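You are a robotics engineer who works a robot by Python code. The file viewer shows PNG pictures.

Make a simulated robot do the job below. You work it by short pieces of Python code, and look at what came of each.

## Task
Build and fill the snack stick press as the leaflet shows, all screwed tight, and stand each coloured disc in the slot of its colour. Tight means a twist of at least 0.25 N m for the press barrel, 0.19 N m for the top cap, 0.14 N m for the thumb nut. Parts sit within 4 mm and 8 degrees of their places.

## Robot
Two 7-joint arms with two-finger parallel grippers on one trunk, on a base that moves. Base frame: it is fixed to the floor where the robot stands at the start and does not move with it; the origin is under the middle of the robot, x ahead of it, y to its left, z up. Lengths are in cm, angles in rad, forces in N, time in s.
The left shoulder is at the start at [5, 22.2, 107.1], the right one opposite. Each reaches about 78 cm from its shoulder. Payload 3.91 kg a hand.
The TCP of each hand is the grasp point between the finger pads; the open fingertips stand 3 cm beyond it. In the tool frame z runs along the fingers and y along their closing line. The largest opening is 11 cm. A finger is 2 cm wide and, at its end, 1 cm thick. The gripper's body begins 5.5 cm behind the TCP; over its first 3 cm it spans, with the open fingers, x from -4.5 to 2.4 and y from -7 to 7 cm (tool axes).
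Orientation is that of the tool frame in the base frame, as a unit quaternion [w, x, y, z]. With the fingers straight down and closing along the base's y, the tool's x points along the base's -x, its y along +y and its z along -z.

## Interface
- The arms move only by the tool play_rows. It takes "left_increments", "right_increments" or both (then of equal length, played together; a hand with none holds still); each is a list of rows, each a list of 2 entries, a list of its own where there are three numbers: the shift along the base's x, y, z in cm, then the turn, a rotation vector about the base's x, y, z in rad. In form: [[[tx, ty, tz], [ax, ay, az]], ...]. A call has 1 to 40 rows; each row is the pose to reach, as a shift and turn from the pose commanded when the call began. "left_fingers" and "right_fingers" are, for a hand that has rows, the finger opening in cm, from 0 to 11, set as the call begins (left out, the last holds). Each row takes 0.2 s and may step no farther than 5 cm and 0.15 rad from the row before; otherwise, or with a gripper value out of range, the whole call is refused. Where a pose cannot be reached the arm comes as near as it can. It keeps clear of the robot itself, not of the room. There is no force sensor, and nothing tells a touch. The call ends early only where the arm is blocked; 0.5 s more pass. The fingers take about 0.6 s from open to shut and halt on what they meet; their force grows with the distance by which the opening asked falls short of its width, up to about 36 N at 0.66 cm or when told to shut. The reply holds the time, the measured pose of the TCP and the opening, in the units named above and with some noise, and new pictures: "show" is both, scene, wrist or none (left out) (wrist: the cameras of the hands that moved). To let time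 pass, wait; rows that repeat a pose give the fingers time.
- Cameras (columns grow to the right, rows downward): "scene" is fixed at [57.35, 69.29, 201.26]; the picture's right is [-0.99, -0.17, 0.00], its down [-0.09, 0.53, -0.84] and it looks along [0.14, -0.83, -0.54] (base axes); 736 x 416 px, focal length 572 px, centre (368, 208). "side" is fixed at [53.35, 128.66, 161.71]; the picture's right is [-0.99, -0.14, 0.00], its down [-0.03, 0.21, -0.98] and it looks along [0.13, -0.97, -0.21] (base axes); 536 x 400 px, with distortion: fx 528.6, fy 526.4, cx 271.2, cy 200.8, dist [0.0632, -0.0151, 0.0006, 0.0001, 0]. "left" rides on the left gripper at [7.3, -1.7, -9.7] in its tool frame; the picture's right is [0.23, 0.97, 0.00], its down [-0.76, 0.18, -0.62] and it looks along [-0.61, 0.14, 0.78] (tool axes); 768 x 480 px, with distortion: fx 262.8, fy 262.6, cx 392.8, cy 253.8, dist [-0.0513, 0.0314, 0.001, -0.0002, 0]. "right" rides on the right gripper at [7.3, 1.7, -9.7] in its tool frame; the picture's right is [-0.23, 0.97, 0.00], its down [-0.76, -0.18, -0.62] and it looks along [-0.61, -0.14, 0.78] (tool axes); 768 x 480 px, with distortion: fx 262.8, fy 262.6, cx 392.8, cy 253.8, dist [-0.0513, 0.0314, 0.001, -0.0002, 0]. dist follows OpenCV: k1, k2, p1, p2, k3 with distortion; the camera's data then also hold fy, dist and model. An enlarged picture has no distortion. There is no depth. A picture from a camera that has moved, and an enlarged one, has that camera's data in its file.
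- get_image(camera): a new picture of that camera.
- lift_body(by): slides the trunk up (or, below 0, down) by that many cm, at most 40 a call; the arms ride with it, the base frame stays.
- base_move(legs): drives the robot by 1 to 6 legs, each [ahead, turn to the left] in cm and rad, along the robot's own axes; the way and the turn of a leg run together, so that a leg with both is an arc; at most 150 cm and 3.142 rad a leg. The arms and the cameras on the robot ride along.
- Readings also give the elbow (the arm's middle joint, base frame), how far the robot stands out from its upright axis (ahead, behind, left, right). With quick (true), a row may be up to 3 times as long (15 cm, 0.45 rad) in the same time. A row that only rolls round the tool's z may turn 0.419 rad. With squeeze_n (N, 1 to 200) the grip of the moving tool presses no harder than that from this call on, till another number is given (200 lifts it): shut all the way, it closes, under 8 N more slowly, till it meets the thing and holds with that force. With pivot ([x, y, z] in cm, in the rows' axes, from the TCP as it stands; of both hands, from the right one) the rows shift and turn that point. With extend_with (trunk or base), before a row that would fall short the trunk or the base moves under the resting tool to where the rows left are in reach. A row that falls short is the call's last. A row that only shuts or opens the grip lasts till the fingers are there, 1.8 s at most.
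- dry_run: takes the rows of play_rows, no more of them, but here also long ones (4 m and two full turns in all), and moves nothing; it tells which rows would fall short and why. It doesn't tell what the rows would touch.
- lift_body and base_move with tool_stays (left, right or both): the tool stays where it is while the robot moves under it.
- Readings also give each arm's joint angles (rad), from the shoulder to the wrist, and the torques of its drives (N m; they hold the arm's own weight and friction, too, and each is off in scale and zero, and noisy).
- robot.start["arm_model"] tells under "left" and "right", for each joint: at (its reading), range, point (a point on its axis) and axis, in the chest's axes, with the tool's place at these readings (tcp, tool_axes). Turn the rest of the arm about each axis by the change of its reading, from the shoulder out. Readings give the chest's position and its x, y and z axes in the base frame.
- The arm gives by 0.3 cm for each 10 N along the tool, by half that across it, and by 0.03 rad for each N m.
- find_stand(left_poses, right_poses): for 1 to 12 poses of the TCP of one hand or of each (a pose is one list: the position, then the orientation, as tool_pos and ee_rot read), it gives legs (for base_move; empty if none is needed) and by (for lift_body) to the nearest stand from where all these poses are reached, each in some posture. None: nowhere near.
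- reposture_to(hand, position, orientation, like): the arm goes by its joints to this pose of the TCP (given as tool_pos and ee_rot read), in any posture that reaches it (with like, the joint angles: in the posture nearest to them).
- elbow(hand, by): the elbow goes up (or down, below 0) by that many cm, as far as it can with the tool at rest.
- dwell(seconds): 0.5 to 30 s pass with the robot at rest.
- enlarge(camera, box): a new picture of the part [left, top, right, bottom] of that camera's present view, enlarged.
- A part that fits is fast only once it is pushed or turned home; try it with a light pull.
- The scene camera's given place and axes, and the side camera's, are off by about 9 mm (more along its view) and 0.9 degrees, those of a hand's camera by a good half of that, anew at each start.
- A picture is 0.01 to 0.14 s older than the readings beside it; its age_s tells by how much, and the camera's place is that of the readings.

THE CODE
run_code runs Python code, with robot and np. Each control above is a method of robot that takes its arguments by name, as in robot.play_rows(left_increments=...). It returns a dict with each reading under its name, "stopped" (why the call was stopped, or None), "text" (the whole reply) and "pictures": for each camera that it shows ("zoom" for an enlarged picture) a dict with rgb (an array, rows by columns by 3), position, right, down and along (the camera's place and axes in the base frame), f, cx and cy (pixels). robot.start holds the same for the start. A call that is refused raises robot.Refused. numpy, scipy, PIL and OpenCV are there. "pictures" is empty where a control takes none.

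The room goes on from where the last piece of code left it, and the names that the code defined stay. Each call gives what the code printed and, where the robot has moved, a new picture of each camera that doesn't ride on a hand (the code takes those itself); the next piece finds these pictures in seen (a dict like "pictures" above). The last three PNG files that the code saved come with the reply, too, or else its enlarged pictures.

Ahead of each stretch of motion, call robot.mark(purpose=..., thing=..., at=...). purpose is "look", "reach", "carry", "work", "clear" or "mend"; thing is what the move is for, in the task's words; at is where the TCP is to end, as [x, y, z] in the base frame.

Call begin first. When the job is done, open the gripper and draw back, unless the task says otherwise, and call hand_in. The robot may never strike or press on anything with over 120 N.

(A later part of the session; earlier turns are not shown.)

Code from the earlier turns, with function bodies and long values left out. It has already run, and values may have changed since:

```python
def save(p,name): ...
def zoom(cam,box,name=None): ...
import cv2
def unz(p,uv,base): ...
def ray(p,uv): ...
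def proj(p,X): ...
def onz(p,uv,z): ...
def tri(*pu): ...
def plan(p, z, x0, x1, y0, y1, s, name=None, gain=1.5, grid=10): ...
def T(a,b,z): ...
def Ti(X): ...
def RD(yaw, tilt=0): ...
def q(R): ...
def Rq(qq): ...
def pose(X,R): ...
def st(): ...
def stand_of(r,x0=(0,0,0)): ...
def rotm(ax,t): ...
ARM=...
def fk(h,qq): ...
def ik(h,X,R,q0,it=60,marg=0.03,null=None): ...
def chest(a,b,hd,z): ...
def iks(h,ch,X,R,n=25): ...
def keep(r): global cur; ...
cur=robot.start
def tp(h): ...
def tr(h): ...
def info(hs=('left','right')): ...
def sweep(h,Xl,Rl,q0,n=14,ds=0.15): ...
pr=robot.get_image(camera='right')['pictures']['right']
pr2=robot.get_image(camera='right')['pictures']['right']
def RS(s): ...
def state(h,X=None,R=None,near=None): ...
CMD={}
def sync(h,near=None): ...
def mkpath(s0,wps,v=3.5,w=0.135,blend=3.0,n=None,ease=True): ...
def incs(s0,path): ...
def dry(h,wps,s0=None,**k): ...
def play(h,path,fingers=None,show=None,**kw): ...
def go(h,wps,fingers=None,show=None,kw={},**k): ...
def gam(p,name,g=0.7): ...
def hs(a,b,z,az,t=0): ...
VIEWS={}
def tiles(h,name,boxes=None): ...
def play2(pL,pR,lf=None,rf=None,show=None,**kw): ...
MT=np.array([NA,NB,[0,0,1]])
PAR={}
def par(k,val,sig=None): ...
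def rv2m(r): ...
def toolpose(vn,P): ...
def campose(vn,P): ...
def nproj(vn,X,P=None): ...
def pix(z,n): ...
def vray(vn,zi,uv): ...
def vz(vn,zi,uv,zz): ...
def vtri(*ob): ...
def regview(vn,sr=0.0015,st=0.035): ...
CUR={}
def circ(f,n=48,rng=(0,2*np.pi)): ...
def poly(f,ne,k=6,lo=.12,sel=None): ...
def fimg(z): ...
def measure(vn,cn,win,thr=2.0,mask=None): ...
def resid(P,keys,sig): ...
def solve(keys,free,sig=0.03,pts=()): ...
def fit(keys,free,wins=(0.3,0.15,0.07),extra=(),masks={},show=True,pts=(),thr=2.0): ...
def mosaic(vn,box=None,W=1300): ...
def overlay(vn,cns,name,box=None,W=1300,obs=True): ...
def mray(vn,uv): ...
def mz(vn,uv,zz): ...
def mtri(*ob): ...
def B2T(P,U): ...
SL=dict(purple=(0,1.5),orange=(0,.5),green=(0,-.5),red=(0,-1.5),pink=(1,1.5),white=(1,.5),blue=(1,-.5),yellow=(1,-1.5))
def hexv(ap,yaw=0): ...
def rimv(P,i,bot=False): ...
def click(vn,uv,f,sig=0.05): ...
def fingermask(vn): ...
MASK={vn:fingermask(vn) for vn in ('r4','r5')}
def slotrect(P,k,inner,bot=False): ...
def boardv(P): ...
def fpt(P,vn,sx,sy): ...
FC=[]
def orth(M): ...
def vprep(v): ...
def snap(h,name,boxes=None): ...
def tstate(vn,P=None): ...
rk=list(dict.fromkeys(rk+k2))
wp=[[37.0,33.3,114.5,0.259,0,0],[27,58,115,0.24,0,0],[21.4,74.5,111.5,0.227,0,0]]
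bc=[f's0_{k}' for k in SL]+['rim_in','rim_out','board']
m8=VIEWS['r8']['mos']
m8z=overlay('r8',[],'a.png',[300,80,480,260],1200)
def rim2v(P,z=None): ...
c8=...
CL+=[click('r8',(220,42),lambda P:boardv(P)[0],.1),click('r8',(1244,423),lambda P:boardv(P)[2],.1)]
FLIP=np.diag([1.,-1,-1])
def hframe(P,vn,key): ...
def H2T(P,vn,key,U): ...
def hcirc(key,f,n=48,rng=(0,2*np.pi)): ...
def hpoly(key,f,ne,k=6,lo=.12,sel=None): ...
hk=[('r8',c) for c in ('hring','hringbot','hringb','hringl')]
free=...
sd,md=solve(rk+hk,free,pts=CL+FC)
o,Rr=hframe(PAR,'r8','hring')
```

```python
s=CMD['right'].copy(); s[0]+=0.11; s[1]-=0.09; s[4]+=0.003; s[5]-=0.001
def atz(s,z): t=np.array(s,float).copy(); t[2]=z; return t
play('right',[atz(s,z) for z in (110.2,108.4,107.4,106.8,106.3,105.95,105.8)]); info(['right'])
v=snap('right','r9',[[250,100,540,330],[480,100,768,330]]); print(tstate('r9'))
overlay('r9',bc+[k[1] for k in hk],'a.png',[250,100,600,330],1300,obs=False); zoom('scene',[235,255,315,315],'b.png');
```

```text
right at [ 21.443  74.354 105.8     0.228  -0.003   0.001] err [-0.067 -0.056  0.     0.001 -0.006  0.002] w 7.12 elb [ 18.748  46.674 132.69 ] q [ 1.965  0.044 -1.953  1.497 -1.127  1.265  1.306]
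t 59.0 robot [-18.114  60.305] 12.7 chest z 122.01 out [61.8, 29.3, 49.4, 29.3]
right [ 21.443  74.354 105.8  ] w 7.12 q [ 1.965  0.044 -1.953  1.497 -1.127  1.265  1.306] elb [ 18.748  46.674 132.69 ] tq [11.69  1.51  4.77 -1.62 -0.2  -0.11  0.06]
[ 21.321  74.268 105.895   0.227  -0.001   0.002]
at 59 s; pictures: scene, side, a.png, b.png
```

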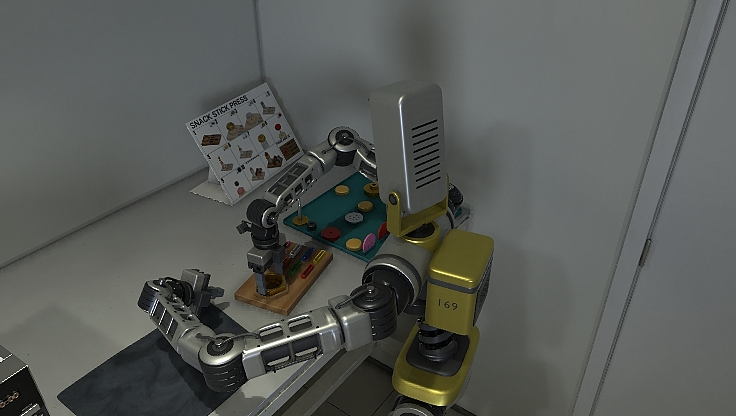

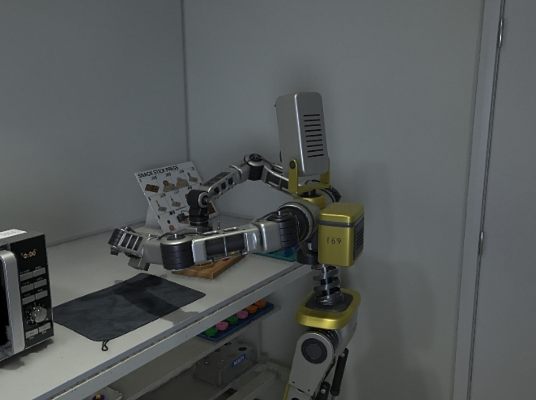

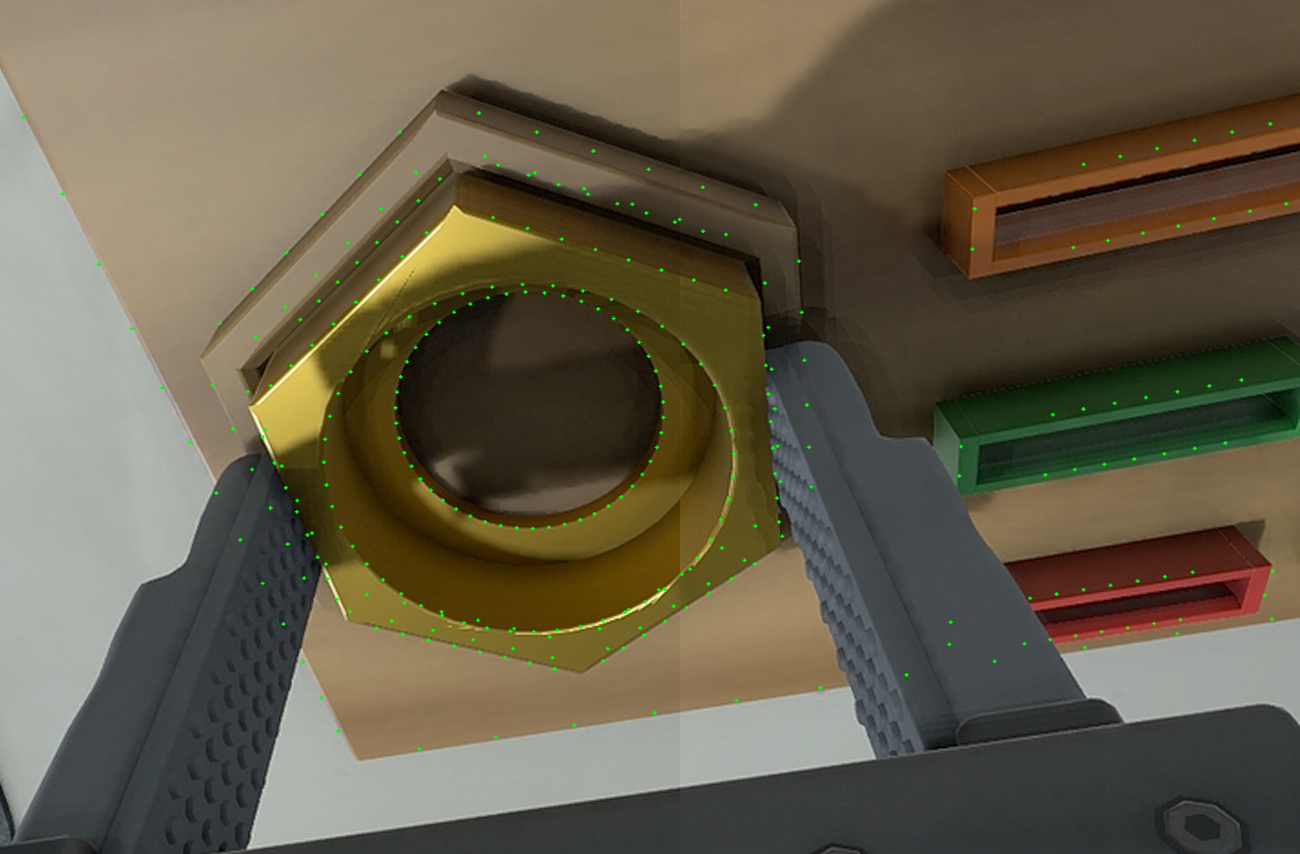

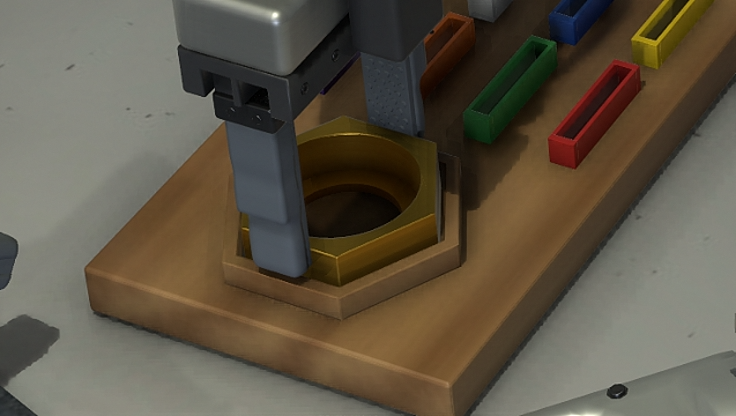

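```python
def wrench(h,t0,t1=None,qq=None):
    qq=np.array(cur[h+'_joint angles']) if qq is None else qq; t1=np.array(cur[h+'_joint torques']) if t1 is None else t1
    p,Rm,P,A=fk(h,qq); Rc=MT@np.array(cur['chest axes']).T
    J=np.vstack([np.cross(A,p-P).T/100,A.T]); W=np.diag(1/np.array([.6,.6,.4,.4,.1,.1,.06])); reg=np.diag([1/30]*3+[1/1.0]*3)
    w=np.linalg.lstsq(np.vstack([W@J.T,reg]),np.r_[W@(t1-np.array(t0)),np.zeros(6)],rcond=None)[0]
    return np.r_[Rc@w[:3],Rc@w[3:]]   # force and moment that the hand exerts
t0=cur['right_joint torques']
robot.mark(purpose='work',thing='hex ring',at=[float(x) for x in T(*atz(s,105.5)[:3])])
play('right',[atz(s,105.65),atz(s,105.5)]); print(wrench('right',t0),cur['right_joint torques'])
```

```text
right at [ 21.439  74.341 105.79    0.226   0.001   0.003] err [-0.071 -0.069  0.29  -0.001 -0.002  0.004] w 7.12 elb [ 18.748  46.674 132.69 ] q [ 1.965  0.044 -1.953  1.497 -1.129  1.264  1.306]
[ 2.309  2.976 -4.725 -0.548  0.468  0.051] [9.54, 0.84, 3.66, -1.74, -0.19, -0.11, 0.01]
at 60 s; pictures: scene, side
```

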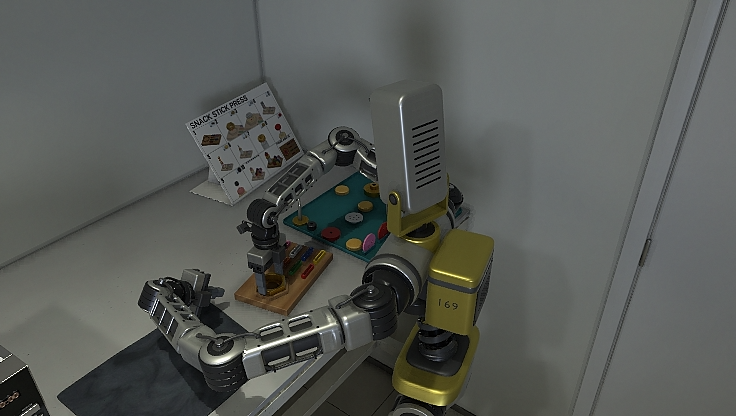

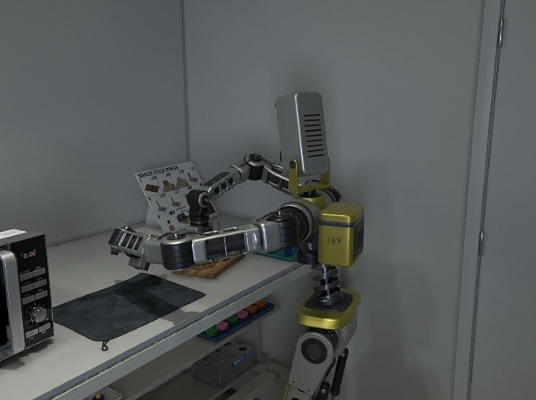

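```python
def release(h,w,wps,pre=None,hold=2,**k):
    s0=CMD[h].copy() if pre is None else np.array(pre,float)
    path=[s0]*hold+list(mkpath(s0,wps,**k)); return play(h,path,fingers=w)
robot.mark(purpose='reach',thing='steel die disc',at=[float(x) for x in T(25.1,34.2,103.45)])
s=CMD['right'].copy()
release('right',7.9,[atz(s,111),[25.1,36,111,0.2,0,0],[25.17,34.25,106.3,0.2,0.002,0]],pre=atz(s,105.8),blend=4)
v=snap('right','r10'); print(tstate('r10'))
par('barrel',[17.3,21.6,108.8,2.8])
overlay('r10',['die','dieh','p2','red','redh','thumbh','cap'],'a.png',[100,20,700,330],1500);
zoom('scene',[235,255,315,315],'b.png');
```

```text
right at [ 25.06   34.188 106.37    0.202   0.003  -0.003] err [-0.11  -0.062  0.07   0.002  0.001 -0.003] w 7.98 elb [  5.01   13.863 125.65 ] q [ 2.217  1.356 -2.169  2.04  -1.442  1.543  0.667]
[ 24.998  34.213 106.291   0.202   0.001   0.   ]
at 63 s; pictures: scene, side, a.png, b.png
```

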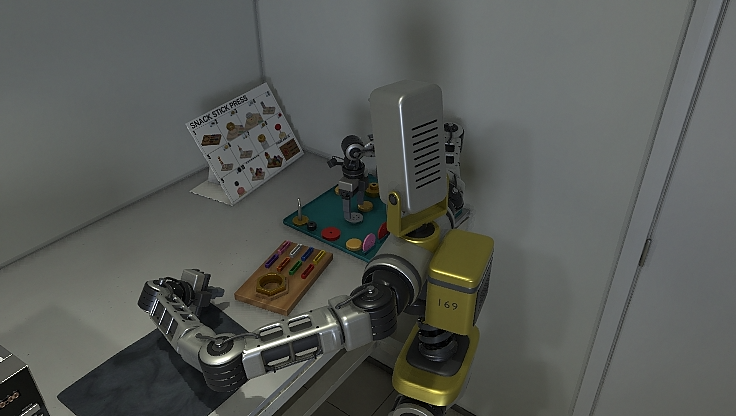

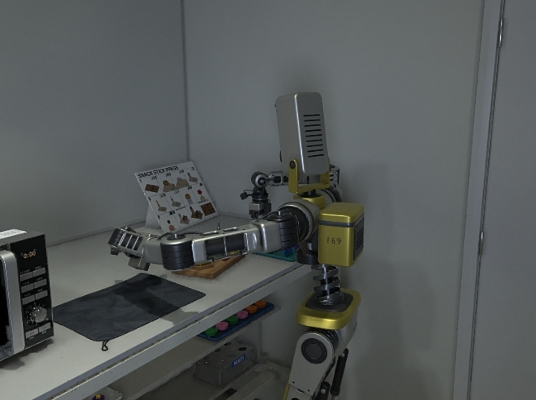

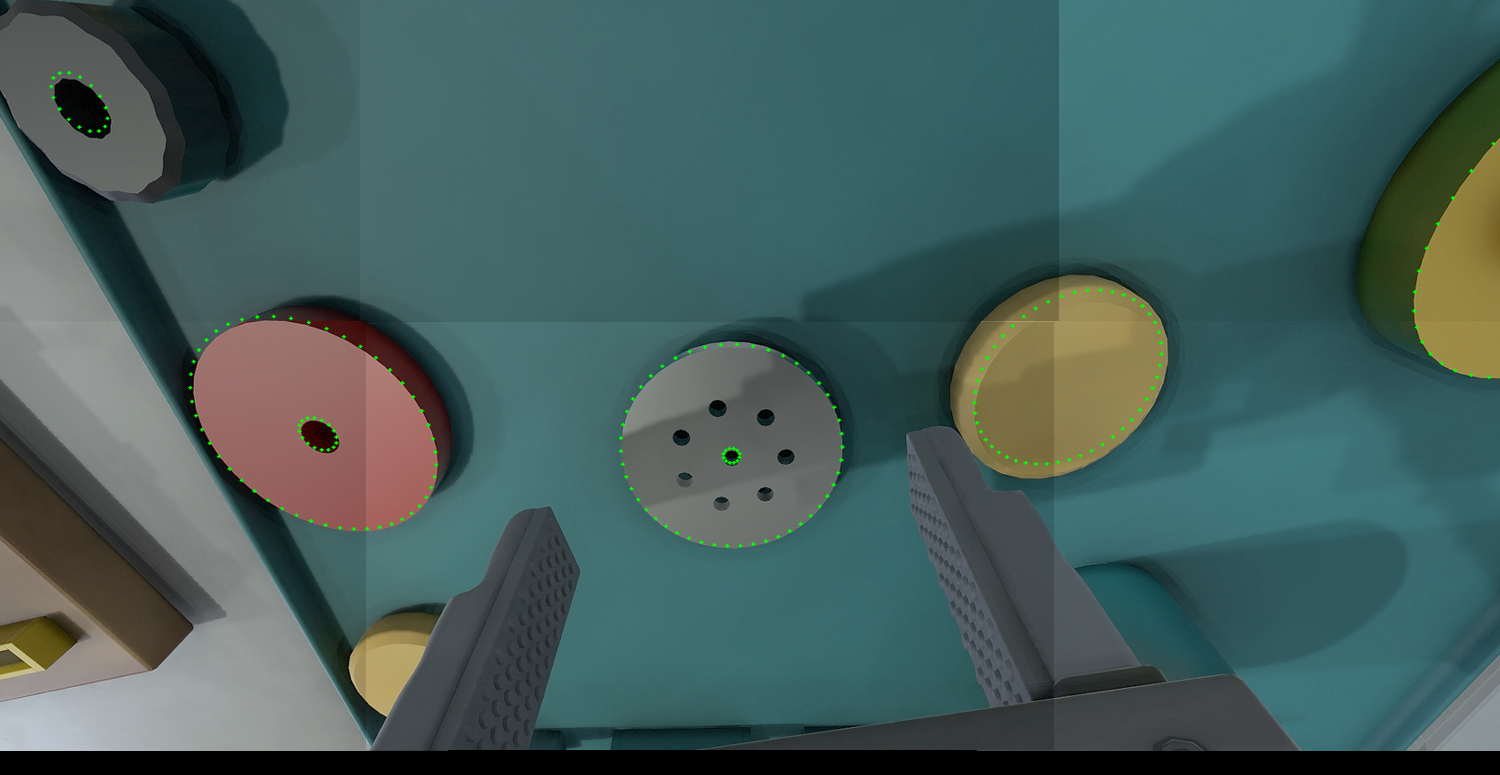

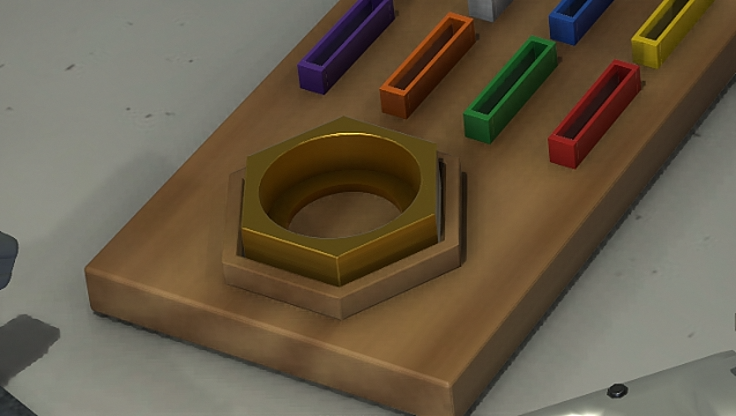

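```python
k3=[('r10',c) for c in ('die','dieh','red','redh','thumbh','cap')]
rk=rk+k3
GFREE=['base','slot','uoff','rim','rim2','board','die','dieh','thumb','red','redh','ring','ringl','plun','ptip','cap','m_right','v_r4','v_r5','v_r6','v_r8','v_r10','fing','hring','ringh']
fit(k3,GFREE,wins=(0.2,0.1,0.05),masks=MASK,pts=CL+FC,extra=[k for k in rk if k not in k3]+hk); print(tstate('r10'))
for nm,p_ in (('rA',pr),('rB',pr2)):
    VIEWS[nm]=vprep(dict(h='right',base=p_,z=[],w=11,cmd=np.zeros(6)))
print('table right edge',[vz('r5',None,u,99.2) for u in [(765,70),(600,268)]],[vz('rB',None,u,99.2) for u in [(594,8),(582,0)]])
print('wall foot',[vz('rA',None,u,0) for u in [(499,102),(502,146)]],[vz('rB',None,u,0) for u in [(509,115),(516,126)]])
p=zoom('right',[560,0,768,300],'a.png')
```

```text
median resid 0.0033 n 167
  base [ 21.4037  74.3854   0.2243 101.3781] +- [0.094 0.049 0.001 0.125]
  slot [ -9.4001 -16.1817   3.7874   2.697    0.5618   0.3      1.1786] +- [0.025 0.03  0.006 0.006 0.003 0.1   0.028]
  uoff [-0.0085 -0.0147] +- [0.038 0.056]
  rim [3.8998 4.3858 1.1084] +- [0.022 0.024 0.082]
  rim2 [3.6702 0.9   ] +- [0.02  0.087]
  board [  7.865    5.7254 -20.0805] +- [0.046 0.105 0.061]
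  die [ 25.038   34.2091 100.8679   2.8452] +- [0.083 0.032 0.123 0.007]
  dieh [0.212] +- [0.01]
  thumb [ 32.6657  45.6625 101.6713   0.4284] +- [0.077 0.032 0.122 0.008]
  red [ 25.7823  44.7348 100.6767   2.8966] +- [0.08  0.03  0.123 0.008]
  redh [0.4479] +- [0.01]
  ring [ 37.5494  32.989  101.679    0.2577   3.5935   3.0375] +- [0.088 0.034 0.155 0.007 0.022 0.019]
  ringl [99.8812  2.188 ] +- [0.163 0.014]
  plun [ 38.3216  44.6119 100.3034   2.4683] +- [0.087 0.076 0.169 0.016]
  ptip [108.2821   0.2956] +- [0.136 0.011]
  cap [ 30.3573  16.2419 101.1982   3.4928] +- [0.099 0.097 0.15  0.015]
  m_right [-0.001   0.0035 -0.0031 -0.0062 -0.3093 -0.4903] +- [0.002 0.001 0.001 0.028 0.031 0.132]
  v_r4 [ 0.0011  0.0001 -0.0001  0.0411  0.0348  0.0035] +- [0.001 0.002 0.001 0.033 0.033 0.03 ]
  v_r5 [-0.0013 -0.0007  0.0005 -0.0482 -0.041  -0.0045] +- [0.001 0.001 0.001 0.032 0.031 0.031]
  v_r6 [-0.0004  0.0007  0.0001 -0.0321  0.0087  0.0059] +- [0.001 0.002 0.001 0.031 0.031 0.032]
  v_r8 [ 0.0013  0.0005  0.0019 -0.0084 -0.004  -0.0029] +- [0.002 0.002 0.001 0.043 0.045 0.042]
  v_r10 [ 0.0001 -0.0004 -0.001   0.0477  0.0015 -0.0021] +- [0.001 0.002 0.001 0.032 0.03  0.03 ]
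  fing [0.9642 0.0614] +- [0.017 0.043]
  hring [-0.0043 -0.0099  2.3386 -0.0039  0.0025 -0.0015] +- [0.084 0.026 0.137 0.007 0.006 0.008]
  ringh [2.189] +- [0.077]
[ 25.046  34.215 106.289   0.201   0.002   0.   ]
table right edge [array([44.873,  6.013, 99.2  ]), array([25.544,  6.429, 99.2  ])] [array([-0.754,  5.9  , 99.2  ]), array([ 0.47 ,  6.225, 99.2  ])]
wall foot [array([-28.804,   3.522,   0.   ]), array([-48.091,   5.799,   0.   ])] [array([-44.633,   5.171,   0.   ]), array([-50.883,   6.148,   0.   ])]
at 63 s; pictures: a.png
```

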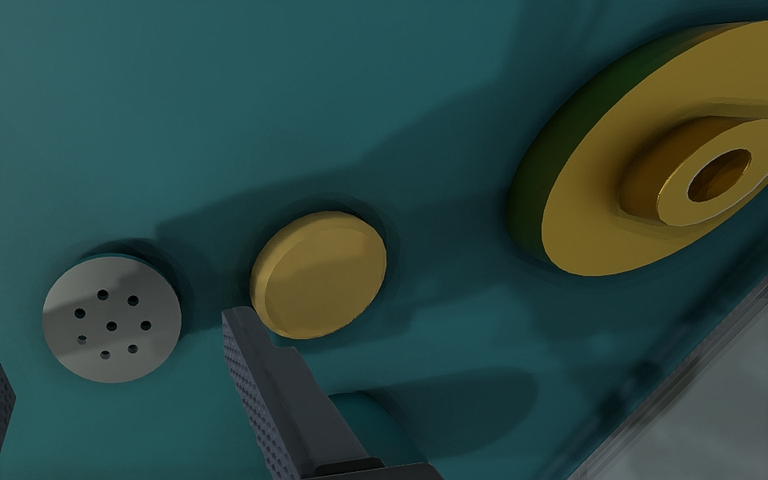

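```python
def chest_now():
    return np.array(cur['chest position'],float),np.array(cur['chest axes'],float).T
print(cur['chest position'],cur['chest axes'],cur['robot x, y, heading'],cur['stands out'])
def simpath(h,q0,path,ch=None,k0=0.0,sub=2,wj=None):
    c,Rc=ch or chest_now(); qq=np.array(q0,float); out=[]; m=ARM[h]; mid=m['rng'].mean(1); half=(m['rng'][:,1]-m['rng'][:,0])/2; prev=None
    for s in path:
        for f in ([1] if prev is None else np.arange(1,sub+1)/sub):
            ss=s if prev is None else prev+(s-prev)*f
            if k0:
                p,Rm,P,A=fk(h,qq); J=np.vstack([np.cross(A,p-P).T/30,A.T]); v=np.linalg.svd(J)[2][-1]; qq=qq-k0*v*(v@((qq-mid)/half**2))
            qq,e,P=ik(h,Rc.T@(T(*ss[:3])-c),Rc.T@RS(ss).as_matrix(),qq)
        prev=np.array(s); out.append(np.r_[qq,Ti(Rc@P[3]+c),e])
    return np.array(out)
s9=np.array([21.51,74.41,105.8,0.227,0,0]); p=[s9]+list(mkpath(s9,[atz(s9,111),[25.1,36,111,0.2,0,0],[25.17,34.25,106.3,0.2,0.002,0]],blend=4))
s7=np.array([37.66,33,103.95,.259,0,0]); p7=[s7]+list(mkpath(s7,wp,blend=5))
s4=np.array([24.87,51.96,118.04,.08,0,0]); p4_=[s4]+list(mkpath(s4,[[34,38,117,0.2,0,0],[38,32.7,113,0.26,0,0]],blend=8,n=11))
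for k0 in (0,0.03,0.1,0.3):
    print(k0); print(simpath('right',[1.965,0.044,-1.953,1.497,-1.129,1.264,1.306],p,k0=k0)[-1]); print(simpath('right',[1.972,1.035,-2.124,1.45,-1.342,1.395,0.302],p7,k0=k0)[-1]); print(simpath('right',[2.539,0.627,-2.3,1.85,-0.866,1.368,1.004],p4_,k0=k0)[-1])
print('actual [2.217 1.356 -2.169 2.04 -1.442 1.543 0.667] 125.65 | [2.053 0.051 -1.887 1.457 -1.045 1.37 1.276] 135.15 | [2.185 0.977 -2.168 1.358 -1.232 1.581 0.246] 131.17')
c,Rc=chest_now()
for nm,s in dict(barrel=[17.3,21.5,109,0,0,0],p2=[26.3,26.3,103,0,0,0],p3=[39.4,21.8,103,0,0,0],cap=[30.4,16.2,103,0,0,0],p4=[7.7,12,103,0,0,0]).items():
    o=iks('right',(c,Rc),T(*s[:3]),RS(s),60); o=[x for x in o if x[1][5]>0 and x[0]>0.08]; o.sort(key=lambda x:-x[2][1]); print(nm)
    for x in o[::max(1,len(o)//6)]: print('   ',round(x[0],2),x[1],x[2])
```

```text
[61.63, -35.8, 121.82] [[0.9714, -0.2373, 0.0001], [0.2373, 0.9714, 0.0], [-0.0001, 0.0, 1.0]] [61.57, -35.97, -0.242] [61.8, 29.3, 49.4, 57.6]
0
[  2.24    1.349  -2.195   2.038  -1.435   1.537   0.668   5.011  13.572 125.96    0.   ]
[  2.052   0.051  -1.881   1.455  -1.051   1.377   1.273  17.653  46.254 135.084   0.   ]
[  2.335   0.896  -2.442   1.365  -1.084   1.459   0.203  11.512  21.46  134.289   0.   ]
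0.03
[  2.117   1.365  -2.055   2.038  -1.453   1.569   0.672   5.087  13.489 125.094   0.   ]
[  1.991   0.068  -1.805   1.455  -1.127   1.434   1.303  18.44   45.957 133.572   0.   ]
[  2.28    0.932  -2.335   1.365  -1.147   1.505   0.226  11.688  20.881 133.077   0.   ]
0.1
[  1.871   1.382  -1.78    2.038  -1.484   1.621   0.677   5.227  13.42  123.644   0.   ]
[  1.89    0.086  -1.679   1.455  -1.245   1.531   1.343  19.483  45.705 130.994   0.   ]
[  2.135   0.994  -2.086   1.365  -1.276   1.605   0.263  12.127  19.996 130.449   0.   ]
0.3
[  1.441   1.38   -1.306   2.038  -1.532   1.704   0.682   5.475  13.489 121.372   0.   ]
[  1.814   0.091  -1.585   1.455  -1.331   1.607   1.365  20.064  45.708 128.995   0.   ]
[  1.782   1.041  -1.543   1.365  -1.508   1.798   0.298  13.168  19.549 125.4     0.   ]
actual [2.217 1.356 -2.169 2.04 -1.442 1.543 0.667] 125.65 | [2.053 0.051 -1.887 1.457 -1.045 1.37 1.276] 135.15 | [2.185 0.977 -2.168 1.358 -1.232 1.581 0.246] 131.17
barrel
    0.26 [ 2.269 -0.139  1.89   2.119  1.022  1.087 -1.501] [ 13.788  47.297 140.459]
    0.37 [ 2.516 -0.032  2.073  2.119  0.757  0.872 -1.292] [  9.649  43.208 145.414]
    0.12 [ 2.848  0.203  2.289  2.119  0.144  0.684 -0.754] [  2.713  34.795 149.058]
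    0.23 [ 0.325  2.339 -0.665  2.119 -0.997  1.062  0.235] [ -8.055  17.17  141.089]
    0.33 [ 0.457  2.231 -0.682  2.119 -1.106  1.186  0.313] [ -8.954  14.882 137.993]
    0.39 [ 0.783  2.039 -0.805  2.119 -1.273  1.431  0.415] [ -9.642  11.729 131.421]
    0.11 [ 2.012  1.864 -1.691  2.119 -1.518  1.894  0.496] [ -7.627  10.277 118.75 ]
p2
    0.1 [ 1.835 -0.298  1.837  1.906  1.387  1.316 -1.325] [ 17.589  52.936 128.905]
    0.12 [ 1.881 -0.285  1.885  1.906  1.352  1.269 -1.315] [ 17.423  52.531 130.135]
    0.35 [ 0.468  1.478 -0.403  1.905 -1.627  1.662  0.596] [  1.445  11.845 119.498]
    0.09 [ 2.447  1.509 -2.476  1.905 -1.535  1.527  0.598] [  1.395  11.766 123.184]
    0.39 [ 0.768  1.513 -0.732  1.905 -1.598  1.619  0.598] [  1.406  11.76  120.67 ]
    0.26 [-0.896  1.621  0.88   1.906 -1.547  1.544  0.598] [  1.389  11.744 122.715]
    0.41 [ 1.163  1.528 -1.145  1.905 -1.581  1.594  0.599] [  1.393  11.736 121.358]
p3
    0.5 [ 1.892  0.095  2.069  1.169  1.044  1.247 -0.869] [ 20.256  41.778 130.217]
    0.26 [-0.872  2.301  0.196  1.169 -0.76   1.118  0.033] [ 12.839  22.297 133.283]
    0.2 [-0.955  2.159  0.495  1.169 -1.03   1.239  0.138] [ 11.864  19.706 130.394]
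    0.12 [ 2.1    1.049 -2.446  1.169 -1.166  1.315  0.178] [ 11.465  18.641 128.54 ]
    0.23 [ 1.142  1.094 -0.873  1.169 -1.875  1.775  0.201] [ 11.273  18.016 116.75 ]
    0.35 [ 1.379  1.15  -1.268  1.169 -1.693  1.657  0.227] [ 10.982  17.28  119.767]
    0.47 [ 1.667  1.16  -1.712  1.169 -1.515  1.537  0.231] [ 10.924  17.163 122.863]
cap
    0.46 [ 1.765  0.054  1.771  1.509  1.361  1.377 -1.298] [ 20.887  42.96  127.143]
    0.48 [ 1.853  0.076  1.864  1.509  1.258  1.286 -1.274] [ 20.428  42.232 129.488]
    0.19 [-0.51   2.378 -0.399  1.509 -0.5    0.871 -0.21 ] [  7.957  21.97  139.209]
    0.23 [ 0.378  1.36  -0.16   1.509 -1.785  1.779  0.197] [  2.31   12.581 116.475]
    0.62 [-0.381  1.764  0.194  1.509 -1.377  1.392  0.201] [  2.181  12.454 126.754]
    0.46 [-0.689  1.662  0.62   1.509 -1.496  1.504  0.216] [  1.904  11.98  123.769]
    0.44 [ 1.713  1.514 -1.716  1.509 -1.563  1.568  0.219] [  1.861  11.898 122.058]
p4
    0.4 [ 1.634  0.243  1.586  2.117  1.534  1.513 -2.134] [ 21.358  37.377 123.598]
    0.4 [ 2.093  0.284  1.735  2.117  1.263  1.061 -2.053] [ 17.794  35.41  135.53 ]
    0.4 [ 2.152  0.294  1.753  2.117  1.221  1.005 -2.031] [ 16.962  34.942 136.862]
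    0.22 [ 2.744  0.439  1.886  2.117  0.494  0.546 -1.483] [  5.309  28.322 145.684]
    0.12 [ 0.476  2.448 -1.262  2.117 -1.019  0.797 -0.198] [-12.88   17.873 141.365]
    0.22 [ 1.049  2.341 -1.395  2.117 -1.364  1.211 -0.005] [-19.386  14.083 131.745]
    0.15 [ 1.979  2.325 -1.7    2.117 -1.722  1.861  0.013] [-20.001  13.617 114.067]
    0.19 [ 1.919  2.32  -1.681  2.117 -1.698  1.819  0.019] [-20.308  13.448 115.19 ]
    0.26 [ 1.73   2.31  -1.618  2.117 -1.626  1.687  0.031] [-20.96   13.098 118.784]
    0.26 [ 1.47   2.309 -1.53   2.117 -1.531  1.507  0.033] [-21.087  13.057 123.769]
at 63 s; pictures: none, as the robot has not moved
```

```python
g=[25.16,34.25,103.43,0.2,0.002,0]
go('right',[g],n=2,fingers=7.0)
play('right',[g],fingers=0,squeeze_n=15)
par('hdie',[0,0,2.55,0,0,0],[1,.3,.5,.05,.05,.001])
CUR['hdie']=hcirc('hdie',lambda P:(0,P['die'][3]),64); CUR['hdieh']=hcirc('hdie',lambda P:(0,P['dieh'][0]),12)
v=snap('right','r11',[[290,150,500,290]])
fit([('r11','hdie'),('r11','hdieh')],['hdie'],wins=(0.3,0.1,0.05))
overlay('r11',['hdie','hdieh'],'a.png',[290,150,500,290],1100);
```

```text
right at [ 25.252  34.229 103.39    0.202  -0.002  -0.001] err [ 0.092 -0.021 -0.04   0.002 -0.004 -0.001] w 7.55 elb [  5.185  13.381 124.81 ] q [ 2.091  1.365 -2.126  2.046 -1.499  1.487  0.672]
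right at [ 25.256  34.22  103.35    0.202  -0.002  -0.001] err [ 0.096 -0.03  -0.08   0.002 -0.004 -0.001] w 5.59 elb [  5.185  13.381 124.81 ] q [ 2.091  1.365 -2.128  2.046 -1.501  1.485  0.672]
median resid 0.0028 n 75
  hdie [-0.0329 -0.0088  2.5465  0.0023 -0.0005  0.    ] +- [0.033 0.015 0.058 0.011 0.012 0.001]
at 66 s; pictures: scene, side, a.png
```

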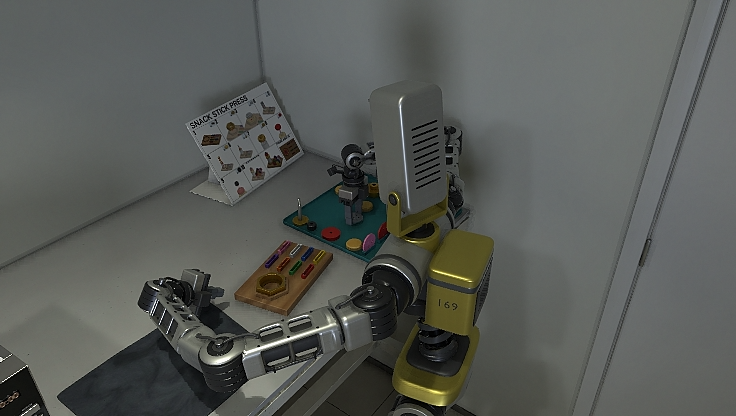

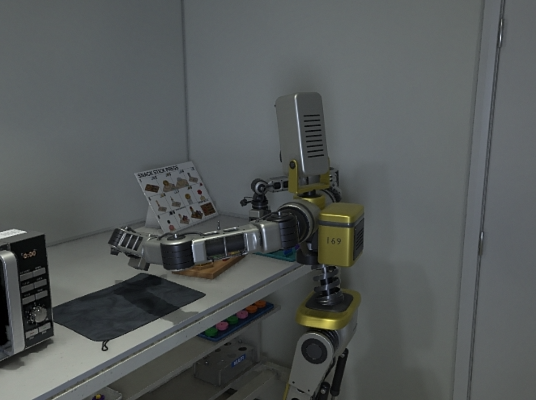

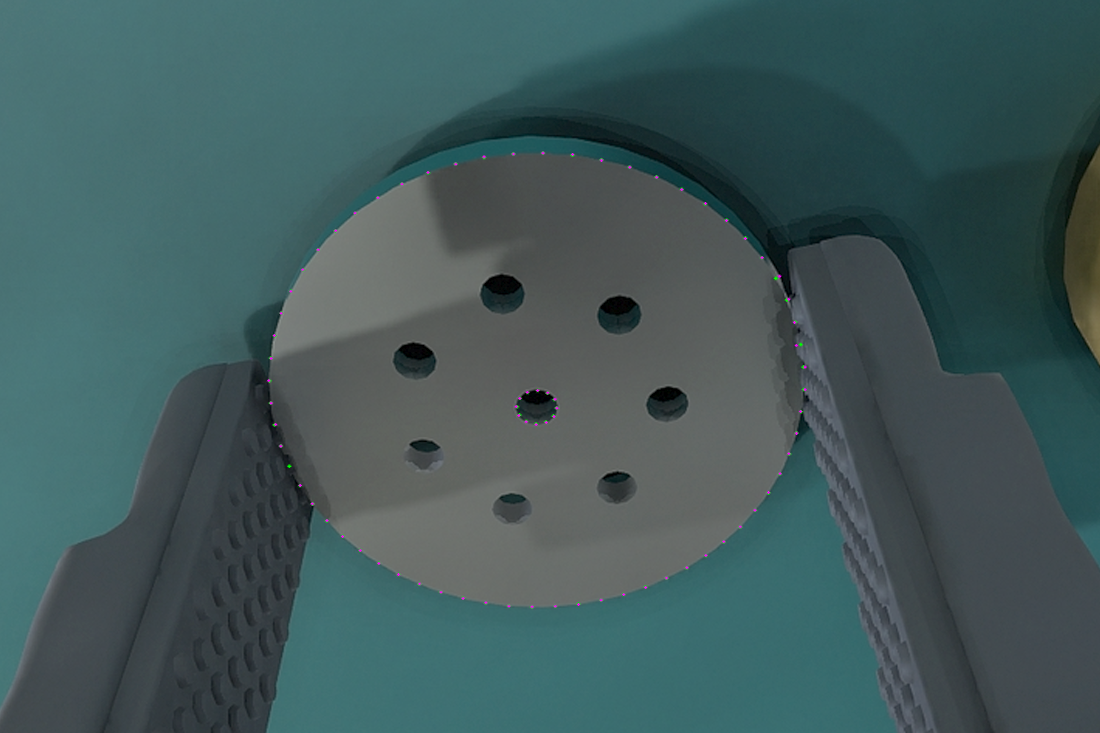

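```python
robot.mark(purpose='carry',thing='steel die disc',at=[float(x) for x in T(21.4,74.35,106.55)])
s=CMD['right'].copy()
go('right',[atz(s,109.5),[21.5,72,110.5,0.225,0,0],[21.5,74.4,108.6,0.225,0.002,0]],blend=4)
par('R0',[21.42,74.35,103.47,0.225])
CUR['R0']=poly(lambda P:np.c_[hexv(P['ring'][4],P['R0'][3])+P['R0'][:2],np.full(6,P['R0'][2])],6,8)
CUR['R0b']=circ(lambda P:np.r_[P['R0'][:3],P['ring'][5]],64)
def hullmask(vn,ptsf):
    hh=cv2.convexHull(nproj(vn,ptsf)[0].astype(np.float32)); f0=MASK[vn]
    return lambda n,X: f0(n,X)&np.array([cv2.pointPolygonTest(hh,(float(p[0]),float(p[1])),False)<0 for p in n])
def cyl(vn,key,r,z0,z1):
    th=np.linspace(0,2*np.pi,32); return H2T(PAR,vn,key,np.vstack([np.stack([r*np.cos(th),r*np.sin(th),z+0*th],1) for z in (z0,z1)]))
v=snap('right','r12',[[280,130,510,290],[480,60,768,240],[480,150,768,330],[200,60,490,240]])
fit([('r12','hdie'),('r12','hdieh')],['hdie'],wins=(0.2,0.1,0.05))
mk={'r12':hullmask('r12',cyl('r12','hdie',3.0,0.1,-0.55))}
kk=[('r12',c) for c in ('R0','R0b')]; ks=[('r12',f's0_{k}') for k in SL]
fit(ks,['v_r12'],wins=(0.15,0.07),masks=mk)
fit(kk,['R0'],wins=(0.2,0.1,0.05),masks=mk)
o,Rr=hframe(PAR,'r12','hdie'); print('die',o,Rr[:,2],'tool',tstate('r12'))
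overlay('r12',['hdie','R0','R0b','rim_out']+[k[1] for k in ks],'a.png',[270,110,600,310],1400);
```

```text
right at [ 21.559  74.39  108.51    0.228   0.003  -0.001] err [ 0.059 -0.01  -0.09   0.003  0.001 -0.001] w 5.6 elb [ 18.86   46.048 132.2  ] q [ 1.951  0.07  -1.845  1.484 -1.166  1.377  1.321]
median resid 0.0027 n 76
  hdie [-0.0348 -0.0099  2.5546  0.0027 -0.0018  0.    ] +- [0.032 0.013 0.055 0.011 0.011 0.001]
median resid 0.0071 n 114
  v_r12 [ 0.0013 -0.001   0.0004  0.0349 -0.0361 -0.0613] +- [0.002 0.002 0.001 0.021 0.023 0.032]
median resid 0.0032 n 46
  R0 [ 21.4589  74.318  103.5639   0.2248] +- [0.028 0.016 0.088 0.015]
die [ 21.441  74.315 106.035] [-0.003 -0.002  1.   ] tool [ 21.472  74.316 108.59    0.226   0.002  -0.001]
at 69 s; pictures: scene, side, a.png
```

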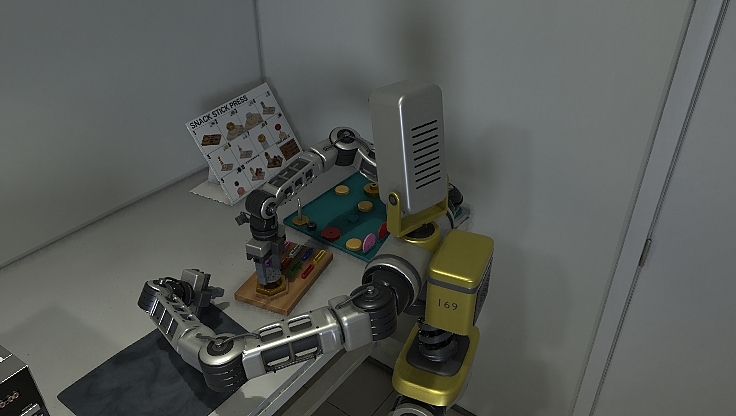

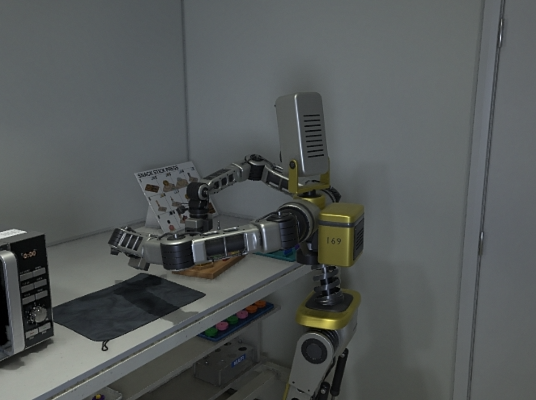

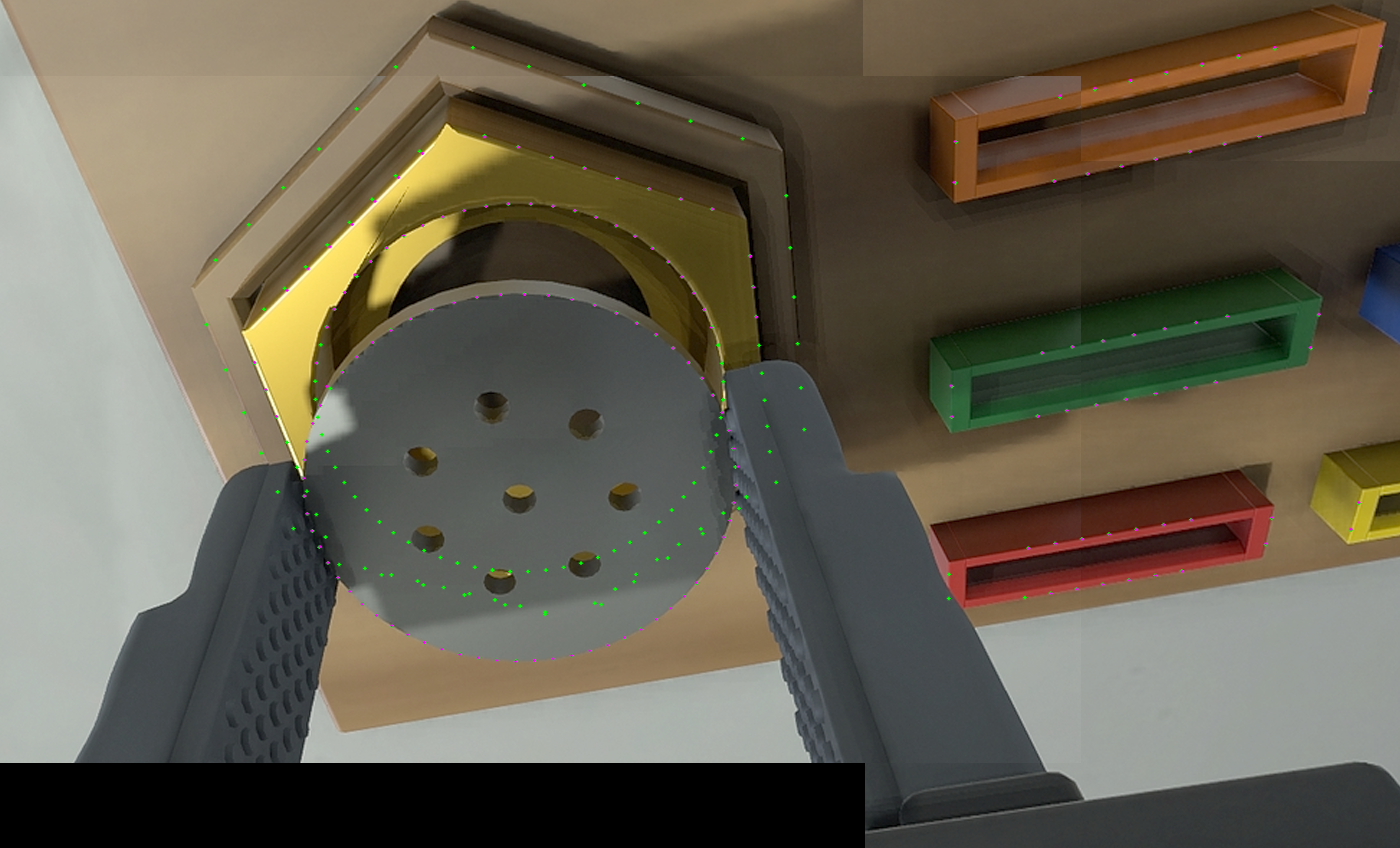

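```python
s=CMD['right'].copy(); s[0]+=0.01
play('right',[atz(s,107.4),atz(s,106.8),atz(s,106.65)])
play('right',[atz(s,106.65)],fingers=7.6)
v=snap('right','r13',[[280,130,510,290],[480,100,768,280]]); overlay('r13',['R0','R0b'],'a.png',[280,130,510,290],1100,obs=False); zoom('scene',[235,255,315,315],'b.png');
```

```text
right at [ 21.497  74.336 106.59    0.228   0.003  -0.001] err [-0.013 -0.064 -0.06   0.003  0.001 -0.001] w 5.6 elb [ 19.41   46.357 131.56 ] q [ 1.92   0.065 -1.869  1.492 -1.194  1.342  1.33 ]
right at [ 21.506  74.341 106.58    0.228   0.003  -0.001] err [-0.004 -0.059 -0.07   0.003  0.001 -0.001] w 7.56 elb [ 19.41   46.357 131.56 ] q [ 1.92   0.065 -1.869  1.492 -1.194  1.342  1.33 ]
at 71 s; pictures: scene, side, a.png, b.png
```

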